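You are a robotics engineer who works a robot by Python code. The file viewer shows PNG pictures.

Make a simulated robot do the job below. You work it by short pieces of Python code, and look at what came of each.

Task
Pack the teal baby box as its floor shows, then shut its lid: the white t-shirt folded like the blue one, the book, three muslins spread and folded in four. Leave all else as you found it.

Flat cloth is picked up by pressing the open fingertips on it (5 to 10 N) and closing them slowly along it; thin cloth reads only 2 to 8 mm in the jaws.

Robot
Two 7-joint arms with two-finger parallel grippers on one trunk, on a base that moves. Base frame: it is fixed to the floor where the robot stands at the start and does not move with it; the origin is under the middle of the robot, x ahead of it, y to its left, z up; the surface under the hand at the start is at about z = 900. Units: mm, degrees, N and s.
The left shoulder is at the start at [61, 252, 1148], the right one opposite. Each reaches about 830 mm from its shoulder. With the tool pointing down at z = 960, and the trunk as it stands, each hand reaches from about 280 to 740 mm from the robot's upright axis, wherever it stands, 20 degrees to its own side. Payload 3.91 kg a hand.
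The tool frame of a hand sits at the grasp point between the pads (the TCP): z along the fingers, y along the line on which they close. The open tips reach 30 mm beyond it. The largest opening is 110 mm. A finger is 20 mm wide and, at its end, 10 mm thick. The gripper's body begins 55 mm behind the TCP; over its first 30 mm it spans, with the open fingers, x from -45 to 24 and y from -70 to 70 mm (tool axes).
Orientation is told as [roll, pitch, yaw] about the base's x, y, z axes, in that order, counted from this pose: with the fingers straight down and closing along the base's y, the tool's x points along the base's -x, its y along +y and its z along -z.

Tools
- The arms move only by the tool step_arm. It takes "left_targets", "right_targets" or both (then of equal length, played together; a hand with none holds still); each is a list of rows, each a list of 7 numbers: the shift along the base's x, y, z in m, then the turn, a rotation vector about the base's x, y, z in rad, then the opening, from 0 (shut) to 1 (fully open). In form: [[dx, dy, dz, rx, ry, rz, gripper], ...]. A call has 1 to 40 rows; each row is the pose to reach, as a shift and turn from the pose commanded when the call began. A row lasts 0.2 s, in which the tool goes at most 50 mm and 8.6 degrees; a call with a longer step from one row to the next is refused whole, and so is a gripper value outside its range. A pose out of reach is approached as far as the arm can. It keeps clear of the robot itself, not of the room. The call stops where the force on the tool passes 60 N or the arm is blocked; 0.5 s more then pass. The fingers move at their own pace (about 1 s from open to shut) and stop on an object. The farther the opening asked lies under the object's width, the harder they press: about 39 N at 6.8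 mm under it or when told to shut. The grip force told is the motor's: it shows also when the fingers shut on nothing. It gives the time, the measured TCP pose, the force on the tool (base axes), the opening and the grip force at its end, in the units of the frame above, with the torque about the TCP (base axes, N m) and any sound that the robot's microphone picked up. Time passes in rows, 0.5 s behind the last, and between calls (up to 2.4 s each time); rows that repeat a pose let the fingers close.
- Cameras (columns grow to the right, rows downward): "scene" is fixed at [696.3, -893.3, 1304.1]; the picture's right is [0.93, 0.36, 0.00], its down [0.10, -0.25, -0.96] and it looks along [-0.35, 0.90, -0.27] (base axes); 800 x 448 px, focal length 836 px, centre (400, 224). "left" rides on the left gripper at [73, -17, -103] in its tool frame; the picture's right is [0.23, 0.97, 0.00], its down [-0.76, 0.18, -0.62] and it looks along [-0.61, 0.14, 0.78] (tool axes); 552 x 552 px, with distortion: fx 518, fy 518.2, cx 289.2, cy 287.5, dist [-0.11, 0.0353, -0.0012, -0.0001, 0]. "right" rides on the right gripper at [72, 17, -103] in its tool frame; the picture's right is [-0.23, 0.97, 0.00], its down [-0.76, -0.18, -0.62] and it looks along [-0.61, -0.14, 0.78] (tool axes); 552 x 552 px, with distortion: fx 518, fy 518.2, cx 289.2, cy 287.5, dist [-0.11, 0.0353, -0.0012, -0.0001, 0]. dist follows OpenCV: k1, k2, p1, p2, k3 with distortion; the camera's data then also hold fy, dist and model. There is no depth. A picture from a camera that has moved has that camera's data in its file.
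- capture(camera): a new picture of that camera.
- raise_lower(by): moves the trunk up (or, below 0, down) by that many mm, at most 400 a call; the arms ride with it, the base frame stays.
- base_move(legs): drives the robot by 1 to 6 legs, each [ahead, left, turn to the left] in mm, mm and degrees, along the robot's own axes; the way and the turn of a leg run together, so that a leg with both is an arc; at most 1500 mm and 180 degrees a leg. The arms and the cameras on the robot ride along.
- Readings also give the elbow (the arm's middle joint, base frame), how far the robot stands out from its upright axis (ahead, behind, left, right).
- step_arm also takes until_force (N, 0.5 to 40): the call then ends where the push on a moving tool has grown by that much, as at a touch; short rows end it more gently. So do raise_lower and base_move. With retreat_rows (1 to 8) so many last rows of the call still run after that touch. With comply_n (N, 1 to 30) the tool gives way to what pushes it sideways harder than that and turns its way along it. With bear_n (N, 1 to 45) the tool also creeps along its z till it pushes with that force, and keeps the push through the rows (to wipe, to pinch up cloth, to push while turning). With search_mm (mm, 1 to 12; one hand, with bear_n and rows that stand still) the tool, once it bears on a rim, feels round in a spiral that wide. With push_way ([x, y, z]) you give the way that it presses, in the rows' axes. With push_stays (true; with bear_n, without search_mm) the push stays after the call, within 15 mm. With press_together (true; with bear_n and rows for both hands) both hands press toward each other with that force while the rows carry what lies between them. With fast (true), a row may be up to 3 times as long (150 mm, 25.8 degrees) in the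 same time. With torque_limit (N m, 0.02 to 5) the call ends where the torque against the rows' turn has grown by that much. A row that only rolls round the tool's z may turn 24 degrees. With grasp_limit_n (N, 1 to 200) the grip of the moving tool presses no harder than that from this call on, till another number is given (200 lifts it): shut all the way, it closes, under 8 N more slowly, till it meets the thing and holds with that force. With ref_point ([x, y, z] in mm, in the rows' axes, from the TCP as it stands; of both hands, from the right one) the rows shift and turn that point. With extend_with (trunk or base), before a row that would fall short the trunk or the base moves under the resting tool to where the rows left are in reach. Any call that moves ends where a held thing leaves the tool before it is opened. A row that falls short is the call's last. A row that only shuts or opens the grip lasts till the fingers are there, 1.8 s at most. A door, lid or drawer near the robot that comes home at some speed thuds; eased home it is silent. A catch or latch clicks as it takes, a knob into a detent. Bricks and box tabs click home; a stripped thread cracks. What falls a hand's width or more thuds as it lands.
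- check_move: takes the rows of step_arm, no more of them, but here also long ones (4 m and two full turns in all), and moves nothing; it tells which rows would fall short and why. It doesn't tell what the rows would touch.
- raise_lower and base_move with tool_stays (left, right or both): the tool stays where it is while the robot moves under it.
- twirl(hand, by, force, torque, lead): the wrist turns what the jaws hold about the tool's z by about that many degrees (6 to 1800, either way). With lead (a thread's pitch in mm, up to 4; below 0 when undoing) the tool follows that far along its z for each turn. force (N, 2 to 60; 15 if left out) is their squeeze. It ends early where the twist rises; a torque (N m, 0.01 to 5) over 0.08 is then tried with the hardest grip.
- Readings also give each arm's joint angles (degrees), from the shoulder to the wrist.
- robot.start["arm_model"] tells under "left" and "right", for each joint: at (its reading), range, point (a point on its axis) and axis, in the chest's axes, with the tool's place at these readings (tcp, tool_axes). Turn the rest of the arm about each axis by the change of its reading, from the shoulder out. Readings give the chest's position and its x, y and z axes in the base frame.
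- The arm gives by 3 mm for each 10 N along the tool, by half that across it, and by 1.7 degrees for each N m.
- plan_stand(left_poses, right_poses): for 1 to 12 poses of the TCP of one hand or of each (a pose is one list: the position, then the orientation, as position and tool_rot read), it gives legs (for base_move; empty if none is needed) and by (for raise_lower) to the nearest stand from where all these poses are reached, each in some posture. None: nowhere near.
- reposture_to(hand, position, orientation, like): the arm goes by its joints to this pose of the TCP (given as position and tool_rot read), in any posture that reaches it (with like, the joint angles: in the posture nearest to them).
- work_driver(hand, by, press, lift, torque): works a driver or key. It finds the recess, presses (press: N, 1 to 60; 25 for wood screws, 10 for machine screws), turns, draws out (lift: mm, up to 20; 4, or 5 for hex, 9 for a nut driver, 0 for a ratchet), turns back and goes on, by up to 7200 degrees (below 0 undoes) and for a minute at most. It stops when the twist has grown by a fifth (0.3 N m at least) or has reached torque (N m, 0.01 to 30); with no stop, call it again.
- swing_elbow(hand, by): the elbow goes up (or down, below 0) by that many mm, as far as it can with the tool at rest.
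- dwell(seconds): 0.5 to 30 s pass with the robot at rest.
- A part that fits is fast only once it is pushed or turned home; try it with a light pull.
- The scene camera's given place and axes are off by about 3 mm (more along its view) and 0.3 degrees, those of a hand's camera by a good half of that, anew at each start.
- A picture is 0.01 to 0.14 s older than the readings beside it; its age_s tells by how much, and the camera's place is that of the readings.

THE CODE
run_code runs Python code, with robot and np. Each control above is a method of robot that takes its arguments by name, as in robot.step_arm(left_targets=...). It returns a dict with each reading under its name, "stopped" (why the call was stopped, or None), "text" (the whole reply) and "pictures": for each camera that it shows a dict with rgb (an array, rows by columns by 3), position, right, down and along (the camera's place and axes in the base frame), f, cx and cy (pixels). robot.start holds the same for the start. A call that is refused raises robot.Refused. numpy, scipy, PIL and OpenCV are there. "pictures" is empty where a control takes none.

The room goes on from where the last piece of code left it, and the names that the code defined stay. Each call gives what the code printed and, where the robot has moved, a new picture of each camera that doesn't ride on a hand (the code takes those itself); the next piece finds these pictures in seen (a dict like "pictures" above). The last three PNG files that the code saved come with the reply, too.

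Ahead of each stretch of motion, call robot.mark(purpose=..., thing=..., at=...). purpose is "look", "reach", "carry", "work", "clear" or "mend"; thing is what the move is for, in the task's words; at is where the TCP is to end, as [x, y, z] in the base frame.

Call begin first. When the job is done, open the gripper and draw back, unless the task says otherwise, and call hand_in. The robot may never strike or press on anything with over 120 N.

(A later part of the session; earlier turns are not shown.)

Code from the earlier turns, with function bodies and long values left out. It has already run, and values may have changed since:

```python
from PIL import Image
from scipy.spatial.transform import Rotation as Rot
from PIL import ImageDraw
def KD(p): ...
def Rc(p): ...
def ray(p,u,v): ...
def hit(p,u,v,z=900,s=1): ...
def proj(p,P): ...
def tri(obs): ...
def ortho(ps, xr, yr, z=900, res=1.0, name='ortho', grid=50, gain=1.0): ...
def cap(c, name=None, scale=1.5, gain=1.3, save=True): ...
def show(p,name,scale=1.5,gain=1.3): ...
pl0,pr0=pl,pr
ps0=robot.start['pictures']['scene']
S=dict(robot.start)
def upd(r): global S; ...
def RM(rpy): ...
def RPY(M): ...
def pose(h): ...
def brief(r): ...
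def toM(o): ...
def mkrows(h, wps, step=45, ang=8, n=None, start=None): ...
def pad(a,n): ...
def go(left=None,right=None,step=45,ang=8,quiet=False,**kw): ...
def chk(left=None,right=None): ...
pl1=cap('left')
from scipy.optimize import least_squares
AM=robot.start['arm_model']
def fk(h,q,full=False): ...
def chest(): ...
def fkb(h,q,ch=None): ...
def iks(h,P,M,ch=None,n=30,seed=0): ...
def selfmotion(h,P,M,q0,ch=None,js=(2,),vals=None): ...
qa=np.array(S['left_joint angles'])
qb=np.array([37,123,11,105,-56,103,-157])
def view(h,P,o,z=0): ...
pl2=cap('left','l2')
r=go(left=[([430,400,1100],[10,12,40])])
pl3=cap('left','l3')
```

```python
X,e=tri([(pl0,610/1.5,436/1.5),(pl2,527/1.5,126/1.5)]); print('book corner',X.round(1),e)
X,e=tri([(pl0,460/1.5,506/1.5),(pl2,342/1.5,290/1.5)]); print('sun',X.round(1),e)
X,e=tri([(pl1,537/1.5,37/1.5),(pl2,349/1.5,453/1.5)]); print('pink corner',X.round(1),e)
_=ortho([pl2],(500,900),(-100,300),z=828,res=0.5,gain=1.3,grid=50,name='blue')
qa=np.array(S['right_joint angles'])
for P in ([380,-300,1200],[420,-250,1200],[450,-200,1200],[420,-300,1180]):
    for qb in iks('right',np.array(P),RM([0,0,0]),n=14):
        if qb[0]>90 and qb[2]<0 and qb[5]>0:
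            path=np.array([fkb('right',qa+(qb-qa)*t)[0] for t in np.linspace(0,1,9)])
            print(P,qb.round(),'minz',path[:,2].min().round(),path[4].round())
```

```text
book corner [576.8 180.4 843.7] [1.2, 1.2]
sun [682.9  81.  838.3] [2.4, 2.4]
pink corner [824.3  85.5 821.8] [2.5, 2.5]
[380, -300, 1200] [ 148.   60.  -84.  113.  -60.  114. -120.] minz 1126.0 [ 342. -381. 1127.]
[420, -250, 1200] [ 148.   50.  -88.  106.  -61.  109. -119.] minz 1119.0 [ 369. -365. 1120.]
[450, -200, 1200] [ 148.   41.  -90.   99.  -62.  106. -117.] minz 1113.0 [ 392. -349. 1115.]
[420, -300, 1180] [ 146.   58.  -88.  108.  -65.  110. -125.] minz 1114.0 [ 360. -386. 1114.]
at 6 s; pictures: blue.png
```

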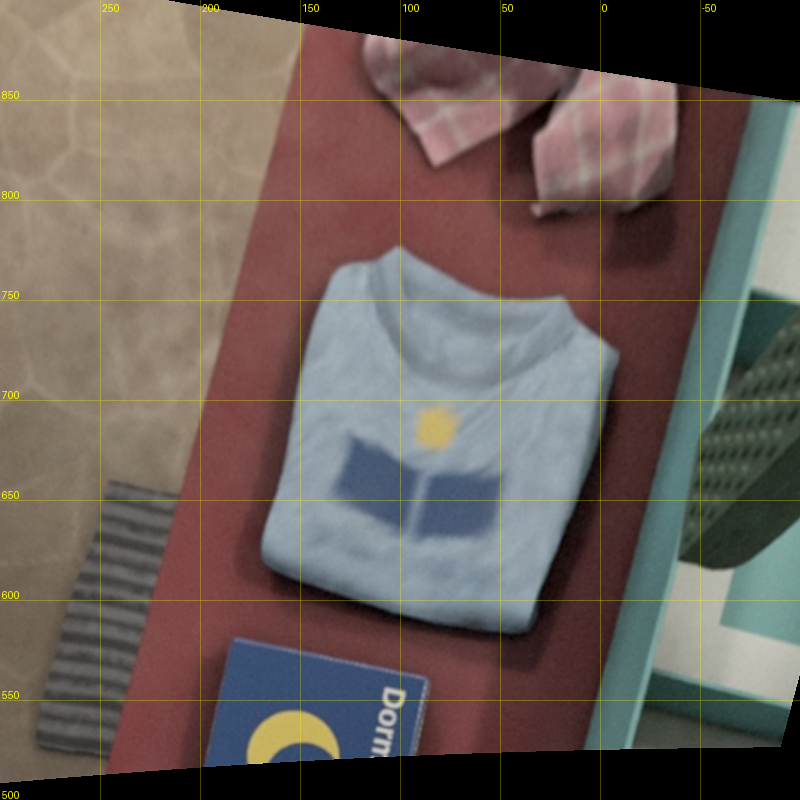

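```python
TH=-14.5
def uv2xy(u,v):
    c,s=np.cos(np.radians(TH)),np.sin(np.radians(TH)); return np.array([c*u-s*v,s*u+c*v])
def legto(cur,tg,twist=True):
    d=np.array(tg[:2])-np.array(cur[:2]); th=np.radians(tg[2]-cur[2]); h=np.radians(cur[2])+(th/2 if twist else 0)
    k=(th/2)/np.sin(th/2) if (twist and abs(th)>1e-4) else 1
    return [float(k*(np.cos(h)*d[0]+np.sin(h)*d[1])),float(k*(-np.sin(h)*d[0]+np.cos(h)*d[1])),float(np.degrees(th))]
tg=list(uv2xy(-50,260))+[-15+TH]
l=legto(S['robot x, y, heading'],tg); print(tg,l)
robot.mark(purpose='reach',thing='white t-shirt (drive to the table front)',at=[1200,-50,1100])
r=upd(robot.base_move(legs=[l])); brief(r); print(r['robot x, y, heading'],r['stands out'])
p=cap('left')
```

```text
[np.float64(16.69141903524939), np.float64(264.23738670103006), -29.5] [-52.96359482509593, 264.5483462874342, -29.699999999999996]
t 8.8 stopped: None
  left [590.1, 390.5, 1100.4] [9.8, 12.4, 9.5] F [0.3, 0.2, 0.2] w 109.9 gf 0.0 J [142.4, 64.8, -101.8, 97.8, -67.5, 113.8, -105.3]
  right [101.8, -230.0, 1142.0] [0.3, -0.3, -30.4] F [-0.1, -0.2, 0.0] w 109.9 gf 0.1 J [33.0, 111.4, 17.8, 126.2, -57.6, 96.1, -139.8]
[16.7, 261.1, -30.4] [540.0, 290.0, 610.0, 640.0]
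at 9 s; pictures: scene, left.png
```

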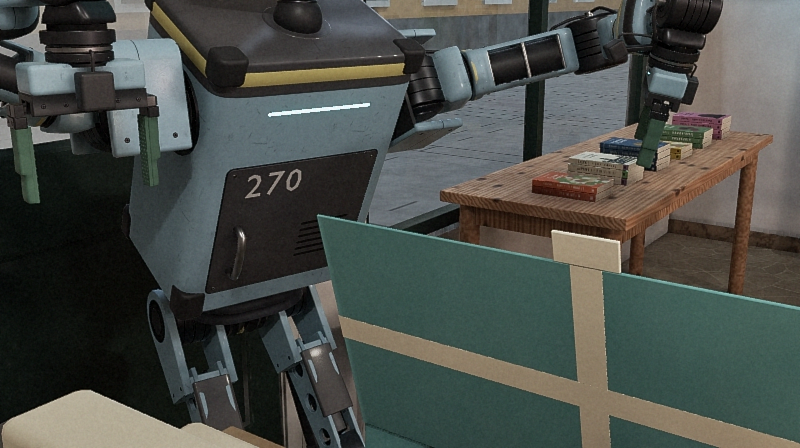

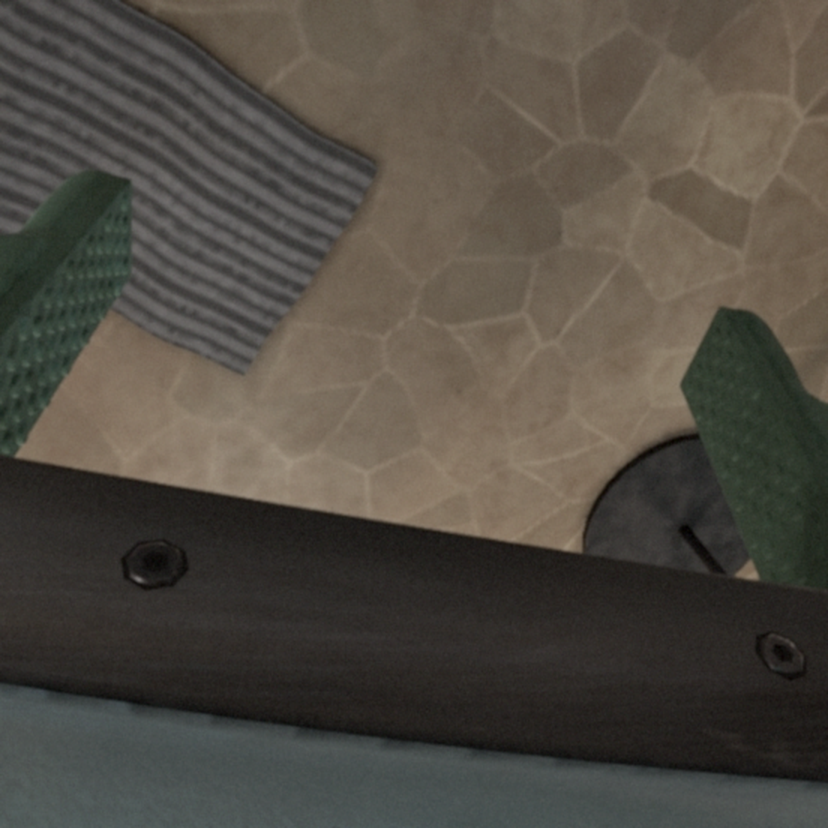

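```python
def xy2uv(P):
    c,s=np.cos(np.radians(TH)),np.sin(np.radians(TH)); return np.array([c*P[0]+s*P[1],-s*P[0]+c*P[1]])
for uv in [(684,528),(584,540),(690,436),(620,470)]:
    X=hit(p,*uv,z=15,s=1.5); print(X.round(),xy2uv(X).round())
print(proj(ps0,[[X[0],X[1],z] for z in (0,500,1000)]))
```

```text
[1164. 1439.   15.] [ 767. 1685.]
[1239. 1222.   15.] [ 893. 1493.]
[ 961. 1335.   15.] [ 596. 1533.]
[1067. 1221.   15.] [ 727. 1450.]
[[839.3747479  525.09875447]
 [869.12644199 342.5640731 ]
 [903.19997925 133.51371616]]
at 9 s; pictures: none, as the robot has not moved
```

```python
for n,uv in dict(edge1=(648,2),corner=(517,390),hemA=(556,229),hemB=(517,360),collar=(250,240),collar2=(255,290),slv=(330,368),slv2=(385,185)).items(): print(n,xy2uv(hit(pl1,*uv,z=812,s=1.5)).round())
cur=S['robot x, y, heading']; legs=[]
for u,v,h in [(-20,450,-35),(230,820,-52),(720,800,-90)]:
    tg=list(uv2xy(u,v))+[h+TH]; legs.append(legto(cur,tg)); cur=tg
r=upd(robot.base_move(legs=legs)); brief(r); print(r['robot x, y, heading'],xy2uv(r['robot x, y, heading']),r['stands out'])
p=cap('left'); p2=cap('right')
```

```text
edge1 [737. 375.]
corner [1356.  375.]
hemA [1011.  358.]
hemB [1277.  361.]
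collar [1092.   10.]
collar2 [1189.    5.]
slv [1358.   96.]
slv2 [979. 168.]
t 19.5 stopped: None
  left [1189.6, 91.8, 1101.1] [9.8, 12.4, -63.7] F [-0.2, -0.1, 0.2] w 109.9 gf 0.0 J [142.4, 64.8, -101.8, 97.8, -67.5, 113.8, -105.3]
  right [454.6, 380.0, 1141.6] [0.4, -0.3, -103.6] F [-0.2, -0.4, 0.1] w 109.9 gf 0.0 J [33.0, 111.4, 17.8, 126.2, -57.7, 96.1, -139.8]
[902.2, 601.9, -103.6] [722.75907671 808.6209044 ] [540.0, 290.0, 610.0, 640.0]
at 19 s; pictures: scene, left.png, right.png
```

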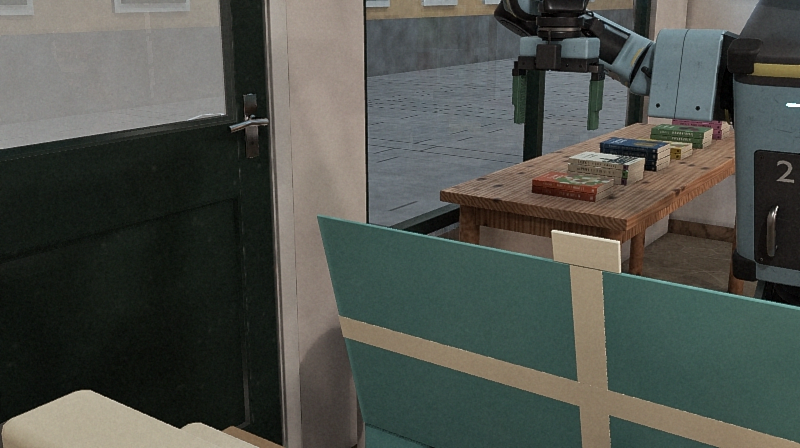

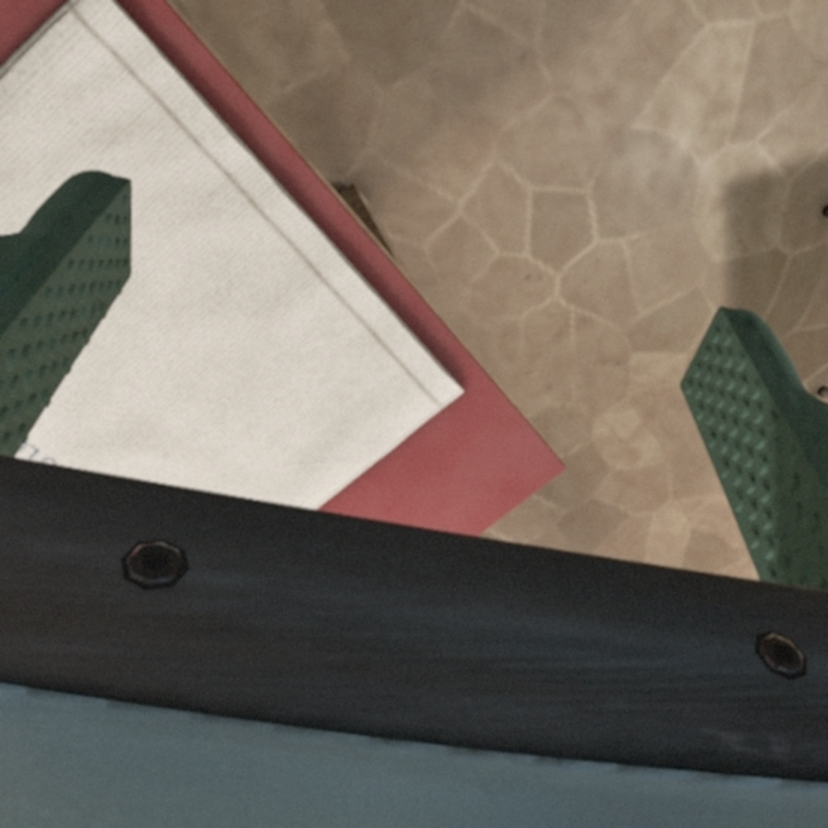

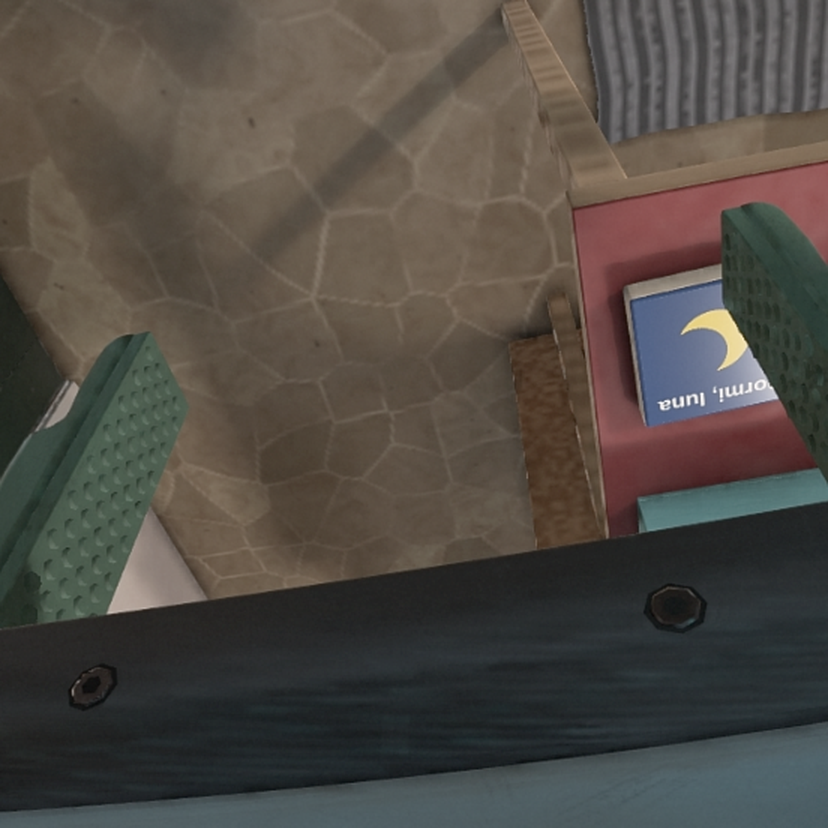

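```python
RW=Rot.from_euler('z',TH-90,degrees=True).as_matrix()   # W->base
OW=np.r_[uv2xy(1140,375),0]
def w2b(P): return RW@np.array(P,float)+OW
def b2w(P): return RW.T@(np.array(P,float)-OW)
def picw(p):
    q=dict(p); q['position']=b2w(p['position'])
    for k in('right','down','along'): q[k]=RW.T@np.array(p[k],float)
    return q
def pose(h): return b2w(S[h+'_position']), RW.T@RM(S[h+'_tool_rot'])
def chest(): return b2w(S['chest position']),RW.T@np.array(S['chest axes']).T
def basew():
    b=S['robot x, y, heading']; return list(b2w([b[0],b[1],0])[:2])+[b[2]-(TH-90)]
def brief(r):
    print('t',r.get('clock'),'stopped:',r.get('stopped'))
    for h in('left','right'):
        P,M=pose(h)
        print(' ',h,P.round(1),RPY(M).round(1),'F',(RW.T@np.array(S[h+'_force'])).round(1),'w',S[h+'_width'],'gf',S[h+'_gripper_force'],'J',[int(a) for a in S[h+'_joint angles']])
    t=r.get('text','')
    for l in t.split('\n'):
        k=l.split(':')[0]
        if not any(k.startswith(s) for s in('clock','left_pos','left_tool','left_for','left_mom','left_wid','left_grip','left_joint','left_elb','right_pos','right_tool','right_for','right_mom','right_wid','right_grip','right_joint','right_elb','trunk tr','robot x','stands','chest')) and l.strip(): print('  >',l[:400])
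_mk=mkrows
def mkrows(h,wps,step=45,ang=8,n=None,start=None):
    rows=_mk(h,wps,step,ang,n,start)
    return [[float(x) for x in np.r_[RW@np.array(r[:3]),RW@np.array(r[3:6]),r[6]]] for r in rows]
PICS=[]
def cap(c, name=None, scale=1.5, gain=1.2, save=True):
    r = robot.capture(camera=c)
    p = picw(r['pictures'][c]); p['side']=c; PICS.append(p)
    if save: show(p,name or c,scale,gain)
    return p
def show(p,name,scale=1.5,gain=1.2):
    a=np.clip(255*(p['rgb']/255.)**(1/gain),0,255).astype(np.uint8)
    im = Image.fromarray(a)
    if scale!=1: im = im.resize((int(im.width*scale), int(im.height*scale)), Image.LANCZOS)
    im.save(name+'.png')
def mark(purpose,thing,at): robot.mark(purpose=purpose,thing=thing,at=[float(round(x,1)) for x in w2b(at)])
def drive(X,Y,H=0,**kw):
    r=upd(robot.base_move(legs=[legto(basew(),[X,Y,H])],**kw)); print('base',np.round(basew(),1),r['stands out'],r['stopped']); return r
def repost(h,P,o,like):
    r=upd(robot.reposture_to(hand=h,position=[float(x) for x in w2b(P)],orientation=[float(x) for x in RPY(RW@toM(o))],like=[float(x) for x in like])); brief(r); return r
w0,w1,w2,w4,w5=picw(pl0),picw(pl1),picw(pl2),picw(p),picw(p2)
print(basew())
print('table corner',tri([(w1,517/1.5,390/1.5),(w4,565/1.5,466/1.5)]))
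print('hem corner',tri([(w1,517/1.5,360/1.5),(w4,464/1.5,391/1.5)]))
print('book corner',tri([(w0,676/1.5,347/1.5),(w5,633/1.5,301/1.5)]))
mark('reach','white t-shirt',[0,0,1100])
r=drive(-345,0); brief(r)
```

```text
[np.float64(-433.6209044015002), np.float64(-417.2409232912395), 0.9000000000000057]
table corner (array([ -4.27273803, 256.56124011, 788.07180522]), [2.1, 2.1])
hem corner (array([ 12.47100837, 154.74953164, 800.77950357]), [1.3, 1.3])
book corner (array([  62.08193548, -714.73903165,  844.39788206]), [4.9, 4.9])
base [-3.487e+02 -4.300e+00  3.000e-01] [540.0, 290.0, 610.0, 640.0] None
t 23.9 stopped: None
  left [  79.4  395.2 1100.6] [ 9.8 12.4 40.2] F [ 0.3  0.1 -0.1] w 109.9 gf 0.0 J [142, 64, -101, 97, -67, 113, -105]
  right [ -24.3 -387.3 1141.8] [ 0.3 -0.2  0.3] F [0.3 0.1 0.1] w 109.9 gf 0.1 J [33, 111, 17, 126, -57, 96, -139]
at 24 s; pictures: scene
```

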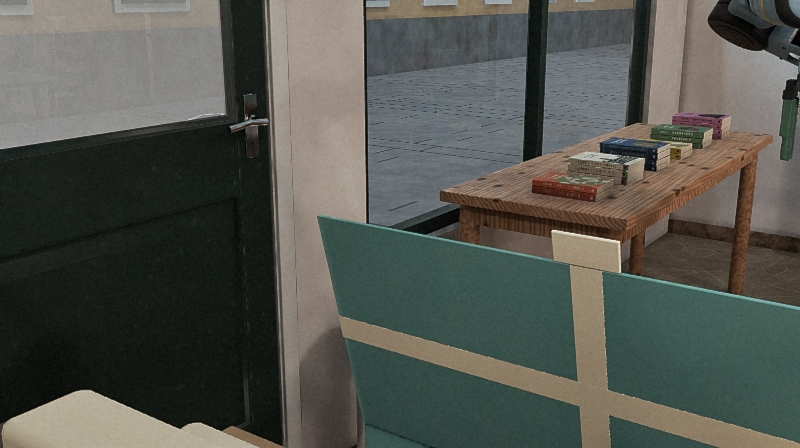

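```python
tg=np.array([50,-130,1150.]); o=[0,3,10]
qs=[q for q in iks('right',tg,RM(o),n=14) if q[0]>80 and q[2]<0 and q[5]>0]; print([q.round() for q in qs])
mark('reach','white t-shirt',[60,120,1150])
r=go(left=[([60,120,1150],[0,3,-15])],quiet=True)
mark('reach','white t-shirt',tg)
r=repost('right',tg,o,qs[0])
a1=cap('left'); a2=cap('right')
_=ortho([a2,a1],(-50,600),(-450,350),z=805,res=0.8,gain=1.2,grid=50)
```

```text
[array([ 143.,   34.,  -88.,  110.,  -60.,   99., -111.])]
t 30.6 stopped: None
  left [  59.4  119.7 1149.9] [ -0.    3.  -14.8] F [ 0.  -0.1  0.1] w 109.9 gf 0.0 J [142, 33, -88, 108, -60, 99, -118]
  right [  49.5 -130.2 1149.5] [ 0.   2.9 10.1] F [ 0.1 -0.2  0.1] w 109.9 gf 0.1 J [139, 34, -84, 110, -61, 101, -109]
at 31 s; pictures: scene, left.png, right.png, ortho.png
```

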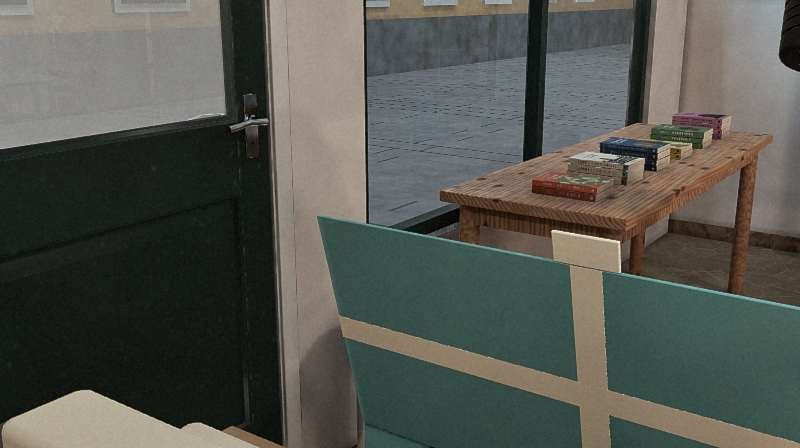

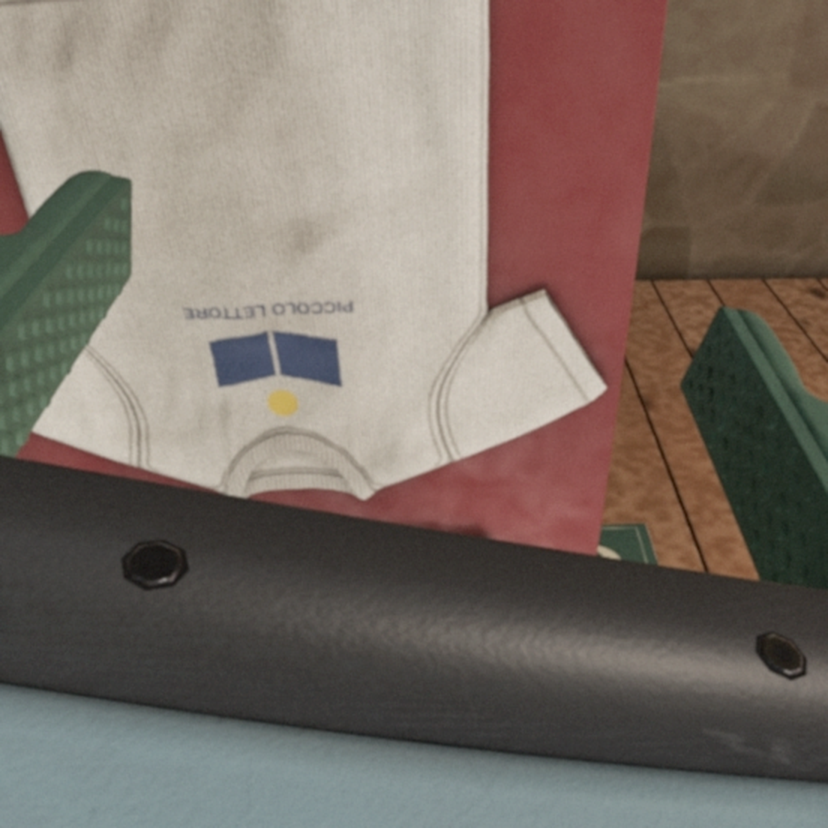

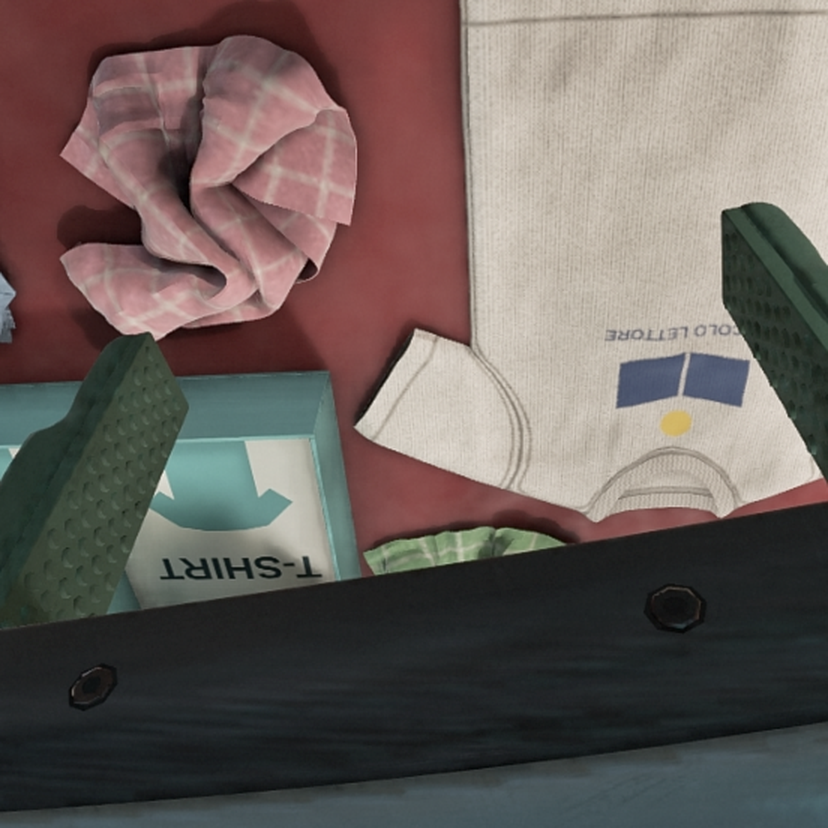

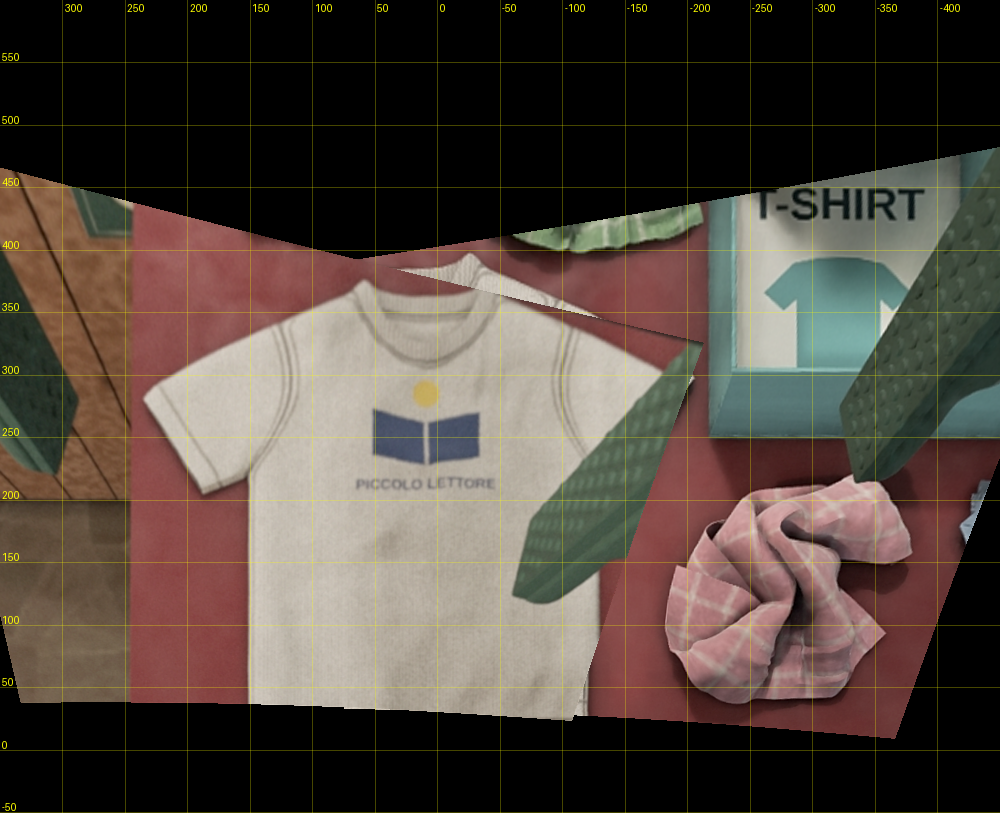

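```python
pairs={'sun':((283,403),(676,423)),'colL':((366,499),(722,517)),'bookNL':((337,339),(749,360)),'bookFL':((342,386),(743,406)),'bookNR':((210,343),(620,363)),'bookFR':((220,387),(617,407))}
for k,(A,B) in pairs.items():
    X,e=tri([(a1,A[0]/1.5,A[1]/1.5),(a2,B[0]/1.5,B[1]/1.5)]); print(k,X.round(1),e, hit(a1,*A,z=815,s=1.5).round(1),hit(a2,*B,z=815,s=1.5).round(1))
print(a1['position'],a2['position'])
_=ortho([a2],(-50,500),(-450,250),z=820,res=0.8,gain=1.2,grid=50,name='oR')
_=ortho([a1],(-50,500),(-350,350),z=820,res=0.8,gain=1.2,grid=50,name='oL')
```

```text
sun [275.5  15.4 834.1] [7.3, 7.3] [279.4  12.4 815. ] [298.2  22.5 815. ]
colL [365.7  62.7 829. ] [7.7, 7.7] [367.5  62.3 815. ] [389.1  70.4 815. ]
bookNL [228.7  56.2 834.5] [7.1, 7.1] [231.3  54.5 815. ] [248.8  65.5 815. ]
bookFL [260.7  56.5 838.8] [7.2, 7.2] [267.3  54.2 815. ] [285.9  67.9 815. ]
bookNR [229.9 -25.3 831. ] [6.9, 6.9] [230.8 -28.8 815. ] [247.6 -21.3 815. ]
bookFR [262.4 -24.8 832.3] [7.1, 7.1] [264.7 -28.6 815. ] [282.8 -20.4 815. ]
[ -10.43064371  119.10121868 1257.7       ] [ -20.04271817 -125.70304604 1257.2       ]
at 31 s; pictures: oR.png, oL.png
```

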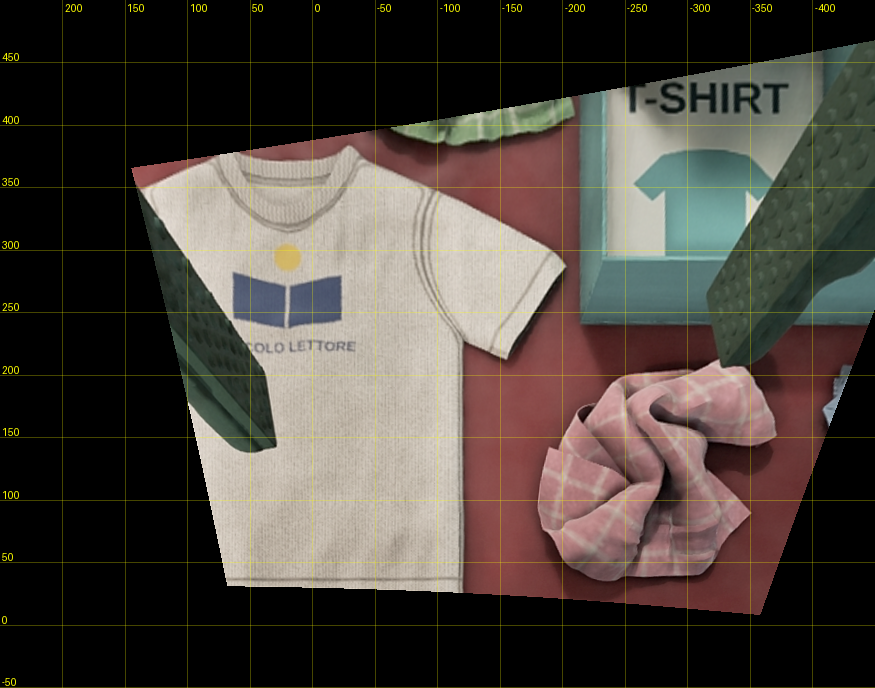

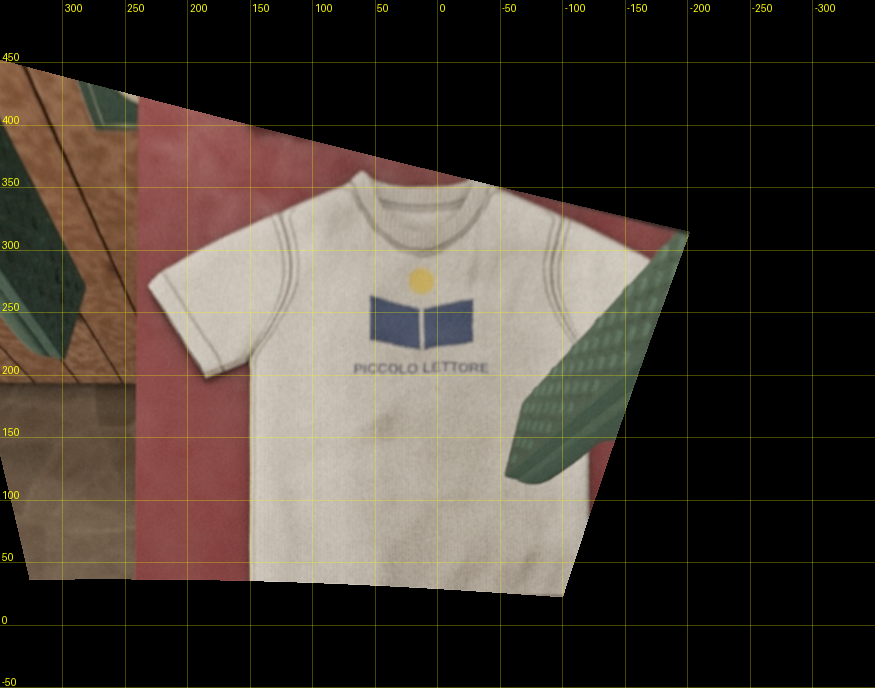

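```python
mark('reach','white t-shirt',[60,120,1030])
r=upd(robot.raise_lower(by=-120)); brief(r); print(chest(),r['trunk travel left (down, up)'],r['stands out'],basew())
b1=cap('left',save=False); b2=cap('right',save=False)
_=ortho([b2],(-50,400),(-400,200),z=818,res=0.7,gain=1.2,grid=50,name='oR')
_=ortho([b1],(-50,400),(-250,350),z=818,res=0.7,gain=1.2,grid=50,name='oL')
```

```text
t 32.7 stopped: None
  left [  59.5  119.5 1031. ] [  0.    2.8 -14.9] F [0.  0.2 0.1] w 109.9 gf 0.1 J [132, 30, -64, 112, -67, 115, -106]
  right [  49.4 -129.8 1031.1] [ 0.2  3.  10.1] F [ 0.2 -0.5 -0.3] w 109.9 gf 0.0 J [131, 30, -62, 114, -66, 115, -98]
(array([-283.21308152,   -7.53160339, 1042.        ]), array([[ 0.82861192, -0.00566909,  0.55983764],
       [ 0.00471814,  1.00003402,  0.00317322],
       [-0.5598    ,  0.        ,  0.8286    ]])) [-291.0, 223.0] [470.0, 320.0, 470.0, 470.0] [np.float64(-348.629757118297), np.float64(-4.204659891178217), 0.29999999999999716]
at 33 s; pictures: scene, oR.png, oL.png
```

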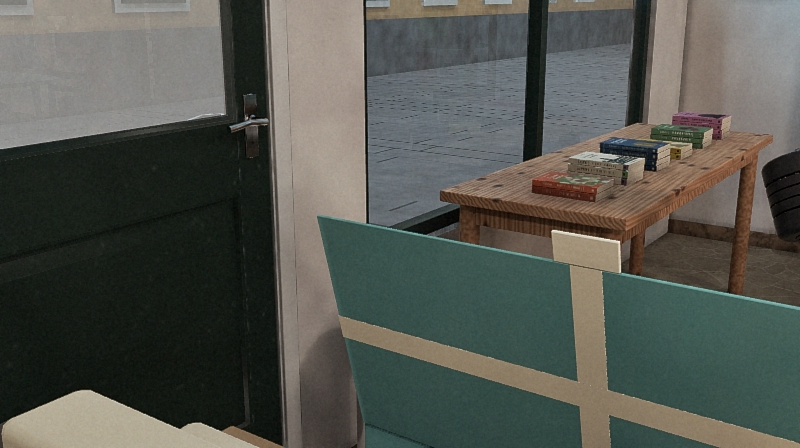

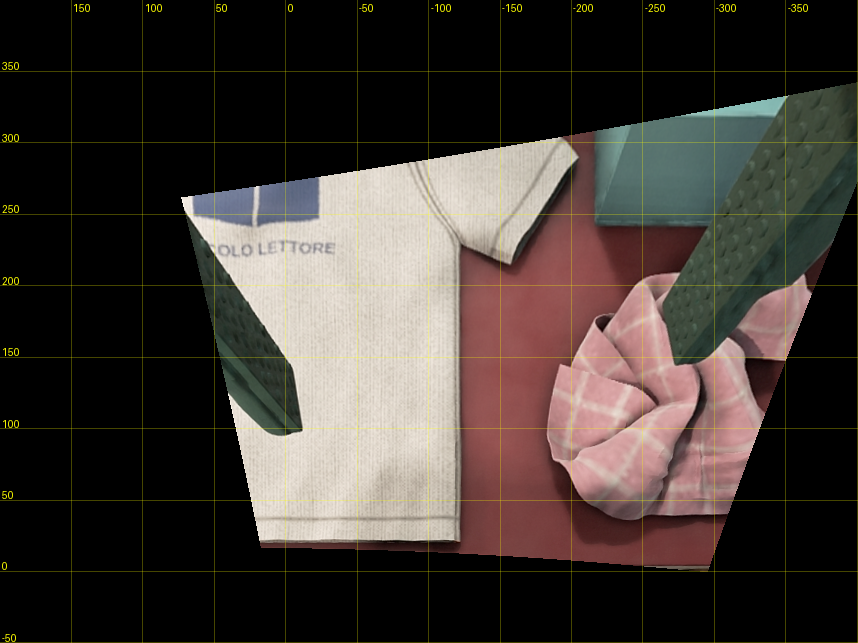

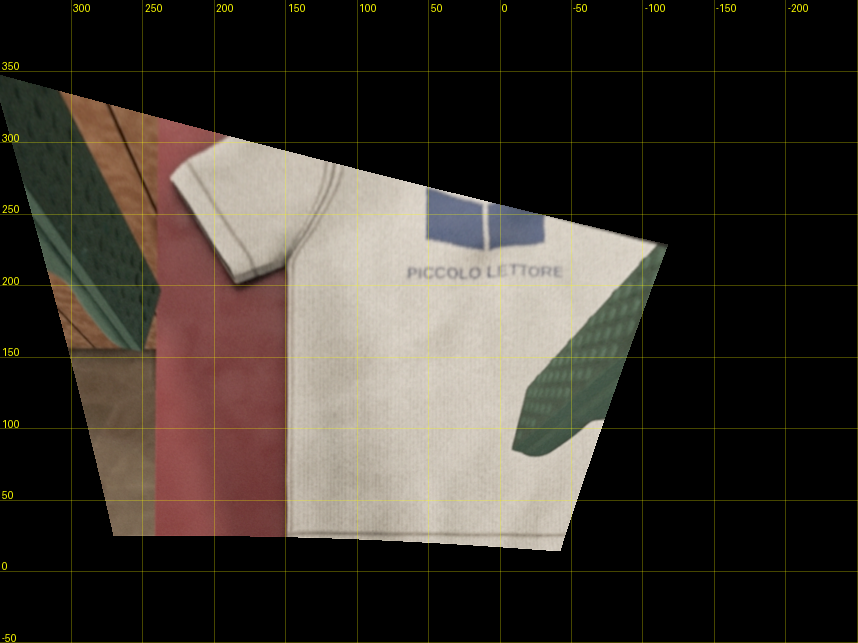

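```python
def zoom(p,P,half=60,k=6,name=None,gain=1.2):
    u,v=proj(p,P)[0]; 
    im=Image.fromarray(np.clip(255*(p['rgb']/255.)**(1/gain),0,255).astype(np.uint8)).crop((int(u-half),int(v-half),int(u+half),int(v+half))).resize((2*half*k,2*half*k),Image.BICUBIC)
    if name: im.save(name+'.png')
    return im
def tile(ims,name):
    W=sum(i.width for i in ims); H=max(i.height for i in ims); o=Image.new('RGB',(W,H)); x=0
    for i in ims: o.paste(i,(x,0)); x+=i.width
    o.save(name+'.png')
tile([zoom(b2,[250,-170,818],60,4),zoom(b2,[40,-110,818],60,4),zoom(b1,[230,190,818],60,4)],'z1')
tile([zoom(a2,[350,20,818],70,4),zoom(a2,[190,-430,825],50,5)],'z2')
```

```text
at 33 s; pictures: z1.png, z2.png
```

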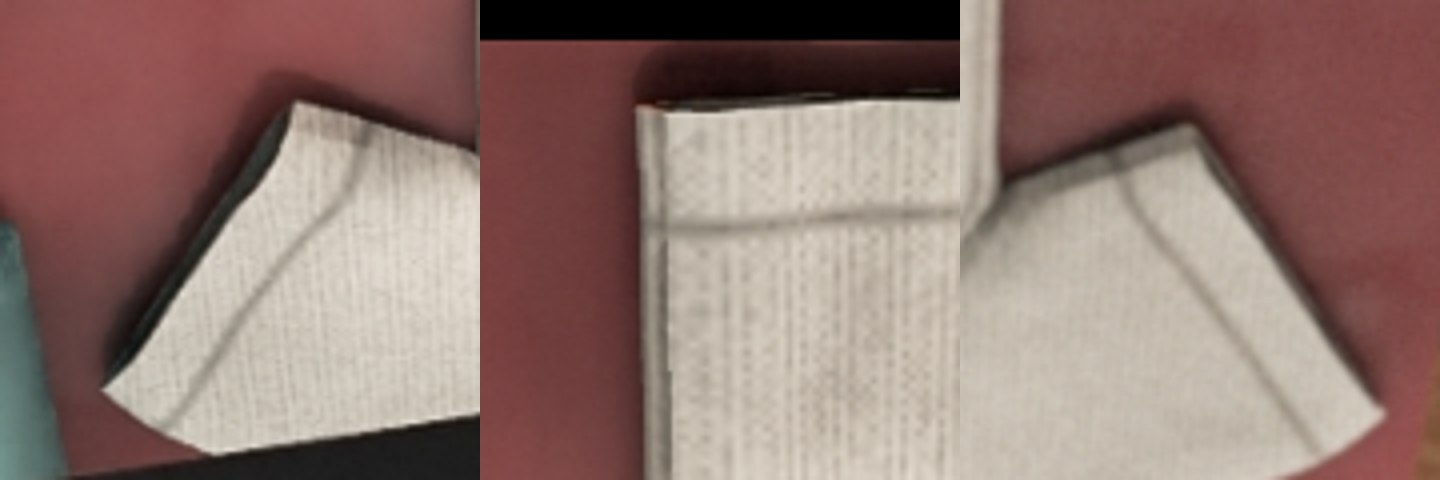

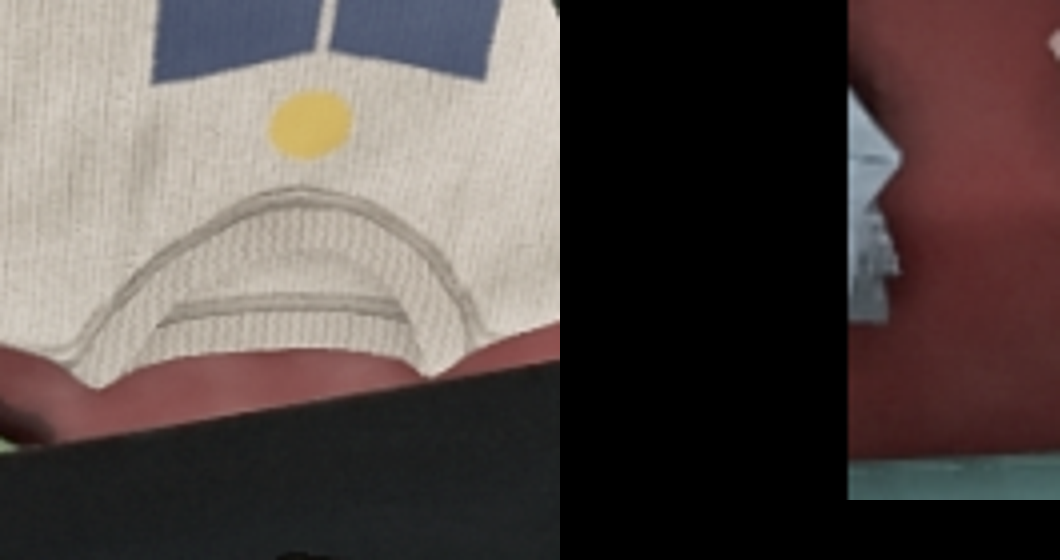

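```python
def ik(h,P,o,q0=None,ch=None):
    M=toM(o); rg=np.array(AM[h]['range']); mid=rg.mean(1); half=(rg[:,1]-rg[:,0])/2
    q0=np.array(q0 if q0 is not None else [115,30,-80,90,-80,90,-110],float)
    def f(q):
        p,m,_=fkb(h,q,ch); return np.r_[p-P,Rot.from_matrix(m@M.T).as_rotvec()*300,((q-mid)/half)**5*0.5]
    s=least_squares(f,np.clip(q0,rg[:,0]+.1,rg[:,1]-.1),bounds=(rg[:,0],rg[:,1]),max_nfev=40)
    return s.x,float(np.linalg.norm(s.fun[:6]))
def ok(h,P,o,ch=None):
    q,e=ik(h,np.array(P,float),o,ch=ch); return e<2 and q[3]>10
for z in (845,1100):
    print('z',z)
    for Y in (300,150,0,-150,-300):
        xs=[X for X in range(-50,520,30) if ok('left',[X,Y,z],[0,0,0])]
        print('  left Y',Y,(min(xs),max(xs)) if xs else None)
for yaw in (-150,-120,-90,-45,0,45,90,120,150,180):
    q,e=ik('left',np.array([200,100,845.]),[0,0,yaw]); print(yaw,q.round(),round(e))
```

```text
z 845
  left Y 300 (-20, 340)
  left Y 150 (-20, 370)
  left Y 0 (-50, 310)
  left Y -150 (-50, 220)
  left Y -300 None
z 1100
  left Y 300 (-50, 310)
  left Y 150 (-50, 310)
  left Y 0 (-50, 250)
  left Y -150 (-50, 130)
  left Y -300 None
-150 [ 170.   -2. -147.  128. -130.   23. -172.] 193
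-120 [ 166.    5. -147.  123. -110.   28. -172.] 153
-90 [ 149.   21. -123.  112.  -90.   61. -172.] 107
-45 [ 129.   26.  -96.   92.  -86.   86. -160.] 0
0 [ 131.   26.  -99.   92.  -84.   84. -115.] 0
45 [131.  26. -99.  92. -84.  84. -70.] 0
90 [131.  26. -99.  92. -84.  84. -25.] 0
120 [131.  26. -99.  92. -84.  84.   5.] 0
150 [ 131.   26. -100.   92.  -83.   83.   35.] 0
180 [ 135.   25. -105.   92.  -80.   80.   64.] 0
at 33 s; pictures: none, as the robot has not moved
```

```python
def toolcam(p,P,M):
    q=dict(p); q['position']=M.T@(p['position']-P)
    for k in('right','down','along'): q[k]=M.T@p[k]
    return q
TC={'left':toolcam(b1,*pose('left')),'right':toolcam(b2,*pose('right'))}
ims=[]
for h,p in(('left',b1),('right',b2)):
    pts=[[x,y,30] for y in(-55,55) for x in(-10,10)]
    uv=proj(TC[h],pts); print(h,TC[h]['position'].round(1),(uv*1.5).round())
    im=Image.fromarray(np.clip(255*(p['rgb']/255.)**(1/1.5),0,255).astype(np.uint8)).resize((1104,1104),Image.BICUBIC); d=ImageDraw.Draw(im)
    for u,v in uv*2+0.5: d.ellipse([u-3,v-3,u+3,v+3],outline=(255,0,0))
    ims.append(im.crop((0,150,1104,650)))
o=Image.new('RGB',(1104,1000)); o.paste(ims[0],(0,0)); o.paste(ims[1],(0,500)); o.save('f.png')
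```

```text
left [  72.9  -18.7 -104.2] [[158. 294.]
 [160. 199.]
 [679. 396.]
 [719. 318.]]
right [  72.9   16.9 -104. ] [[197. 397.]
 [156. 318.]
 [720. 293.]
 [718. 198.]]
at 33 s; pictures: f.png
```

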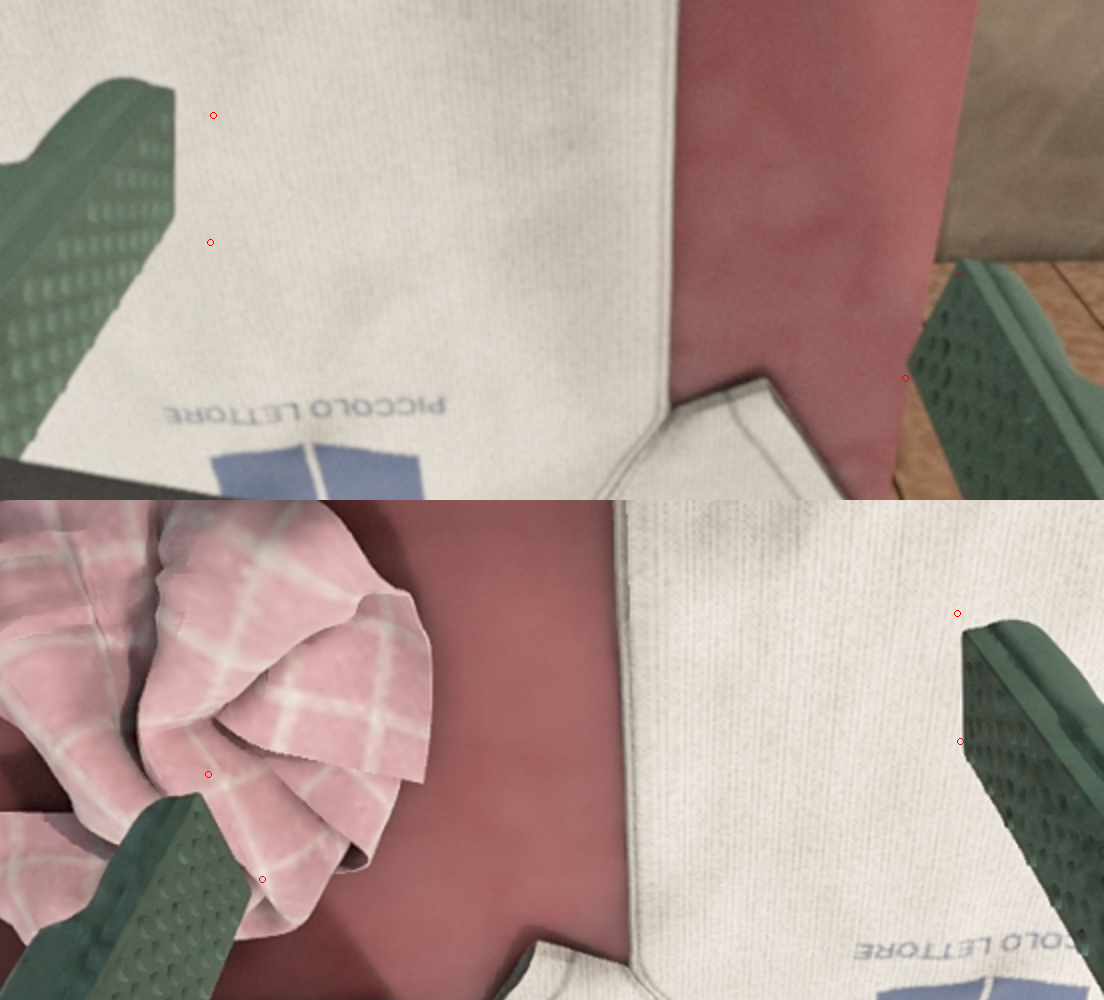

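```python
L=[([322,83,950],[0,0,0],0.42)]
Rr=[([40,-30,1000],[0,0,-85],0.7),([42,83,950],[0,0,-179],0.42)]
chk(left=L,right=Rr)
L=[([322,83,950],[0,0,0],0.42,18)]
mark('reach','white t-shirt',[322,83,950])
r=go(left=L,right=Rr)
c1=cap('left'); c2=cap('right')
```

```text
right hand would fall short: row 8 (row 8: joint 6, 7 at its end (1 is at the shoulder); short by 8.0 mm and 88.0 degrees; the last pose is in reach with the trunk moved by 150.0 mm; with extend_with the robot looks for a place from which the rows are in reach)
t 37.9 stopped: None
  left [322.   83.4 949.6] [-0.1  0.  -0.2] F [-0.1  0.1  0. ] w 45.9 gf 0.0 J [135, 4, -92, 40, -81, 97, -143]
  right [ 42.6  83.3 949.1] [-1.000e-01 -0.000e+00 -1.795e+02] F [ 0.2 -0.3 -0.1] w 45.9 gf 0.1 J [155, -1, -101, 96, -59, 76, 90]
  > left joints allow a turn about the tool's z of: [20.0, -320.0]
  > right joints allow a turn about the tool's z of: [90.0, -270.0]
at 38 s; pictures: scene, left.png, right.png
```

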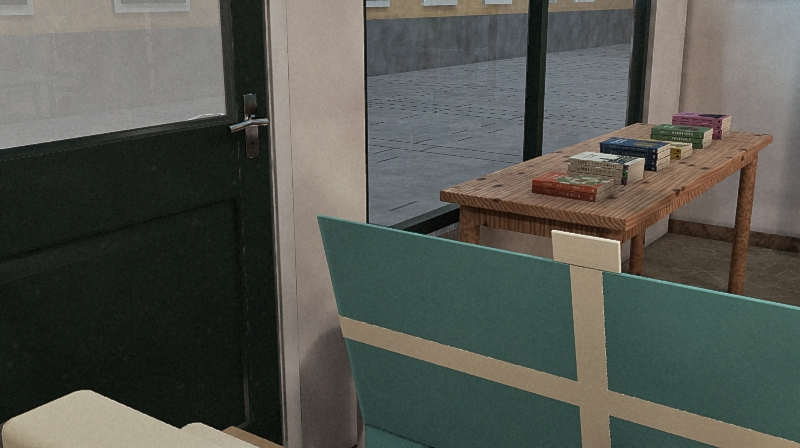

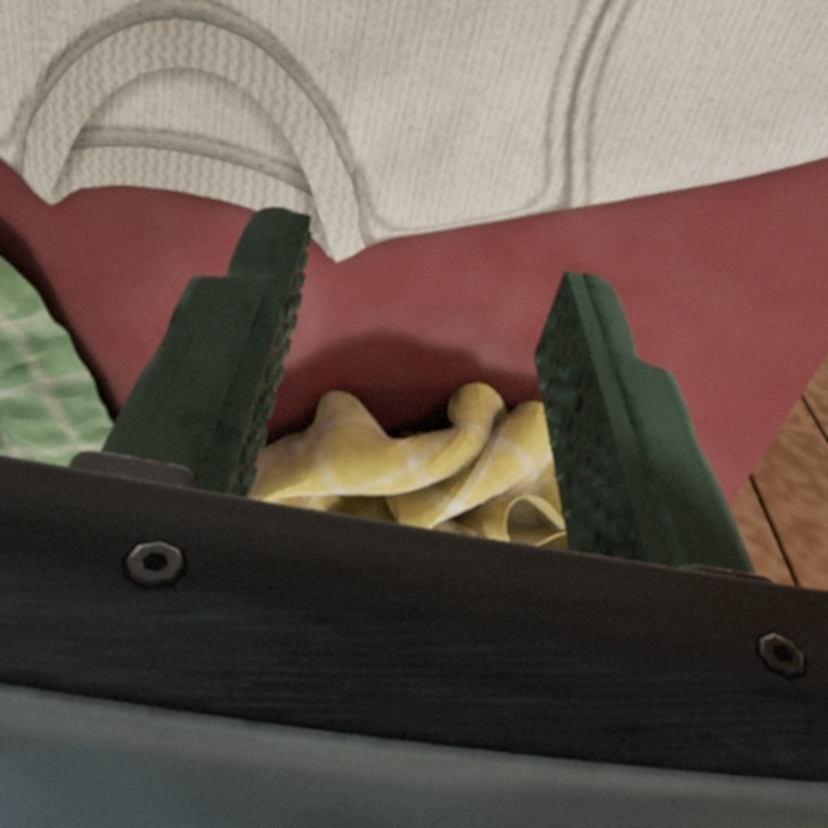

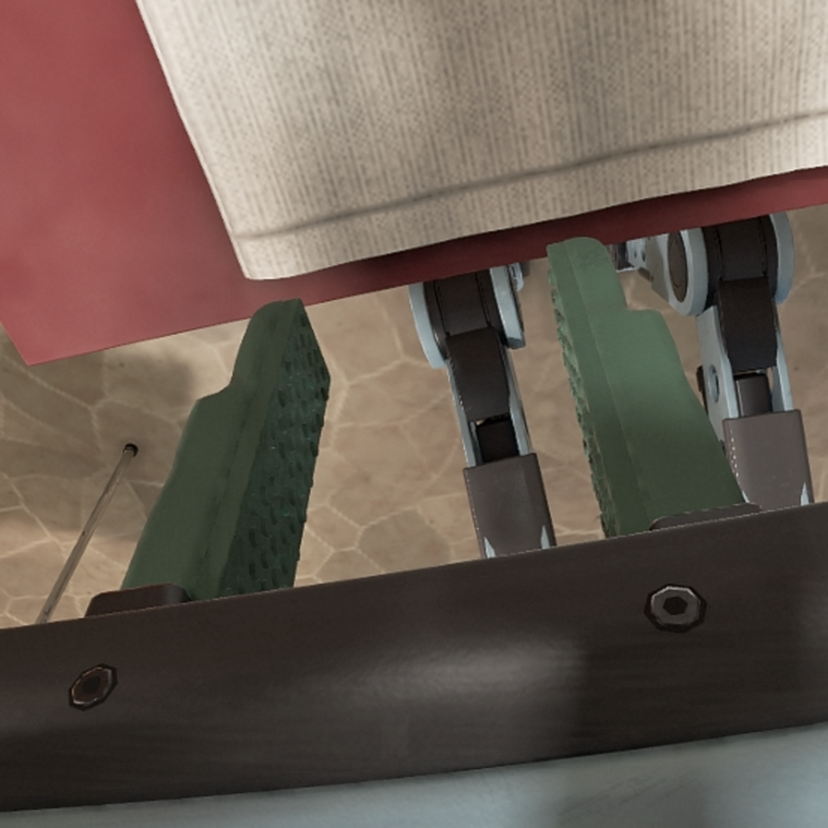

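```python
# remember tool pose with each picture
def tagpose(p,h):
    T=TC[h]; M=np.array([p['right'],p['down'],p['along']]).T@np.linalg.inv(np.array([T['right'],T['down'],T['along']]).T)
    U,_,Vt=np.linalg.svd(M); M=U@Vt
    p['M']=M; p['P']=p['position']-M@T['position']; p['side']=h
for q,h in[(a1,'left'),(b1,'left'),(c1,'left'),(a2,'right'),(b2,'right'),(c2,'right')]: tagpose(q,h)
print(c1['P'],pose('left')[0],c2['P'],pose('right')[0])
def marks(p,pts,name,half=22,k=8):
    ims=[]
    for u,v in pts:
        u0,v0=int(round(u))-half,int(round(v))-half
        im=Image.fromarray(np.clip(255*(p['rgb']/255.)**(1/1.3),0,255).astype(np.uint8)).crop((u0,v0,u0+2*half,v0+2*half)).resize((2*half*k,2*half*k),Image.BICUBIC)
        d=ImageDraw.Draw(im); x,y=(u-u0+.5)*k,(v-v0+.5)*k; d.ellipse([x-3,y-3,x+3,y+3],outline=(255,0,0)); ims.append(im)
    return ims
def s15(u,v): return ((u+.5)/1.5-.5,(v+.5)/1.5-.5)
OBS={ 'sun':[(a1,283,403),(a2,676,423)],
 'colL':[(a1,366,499),(a2,722,517),(c1,339,262)],
 'colR':[(a2,594,521),(c1,51,204)],
 'bNL':[(a1,337,339),(a2,749,360)],'bFL':[(a1,342,386),(a2,743,406)],'bNR':[(a1,210,343),(a2,620,363)],'bFR':[(a1,220,387),(a2,617,407)],
 'cuffLn':[(a1,546,290)],'cuffLf':[(a1,607,387)],'cuffRn':[(a2,415,328)],'cuffRf':[(a2,355,429)]}
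show(b1,'b1'); show(b2,'b2')
print(hit(c2,246,277,818,1.5),hit(c2,30,364,812,1.5),hit(c2,233,239,818,1.5),hit(c1,339,262,818,1.5),hit(c1,51,204,818,1.5))
```

```text
[321.35548923  83.3531007  949.62533351] [321.99751744  83.39732991 949.6       ] [ 41.55257952  83.21579141 949.12452781] [ 42.61201843  83.34305888 949.1       ]
[ 10.6652772  155.40505193 818.        ] [ -7.07971869 252.4997758  812.        ] [ 24.68772319 154.65165064 818.        ] [368.6755253  60.0116431 818.       ] [367.92004084 -34.99928079 818.        ]
at 38 s; pictures: b1.png, b2.png
```

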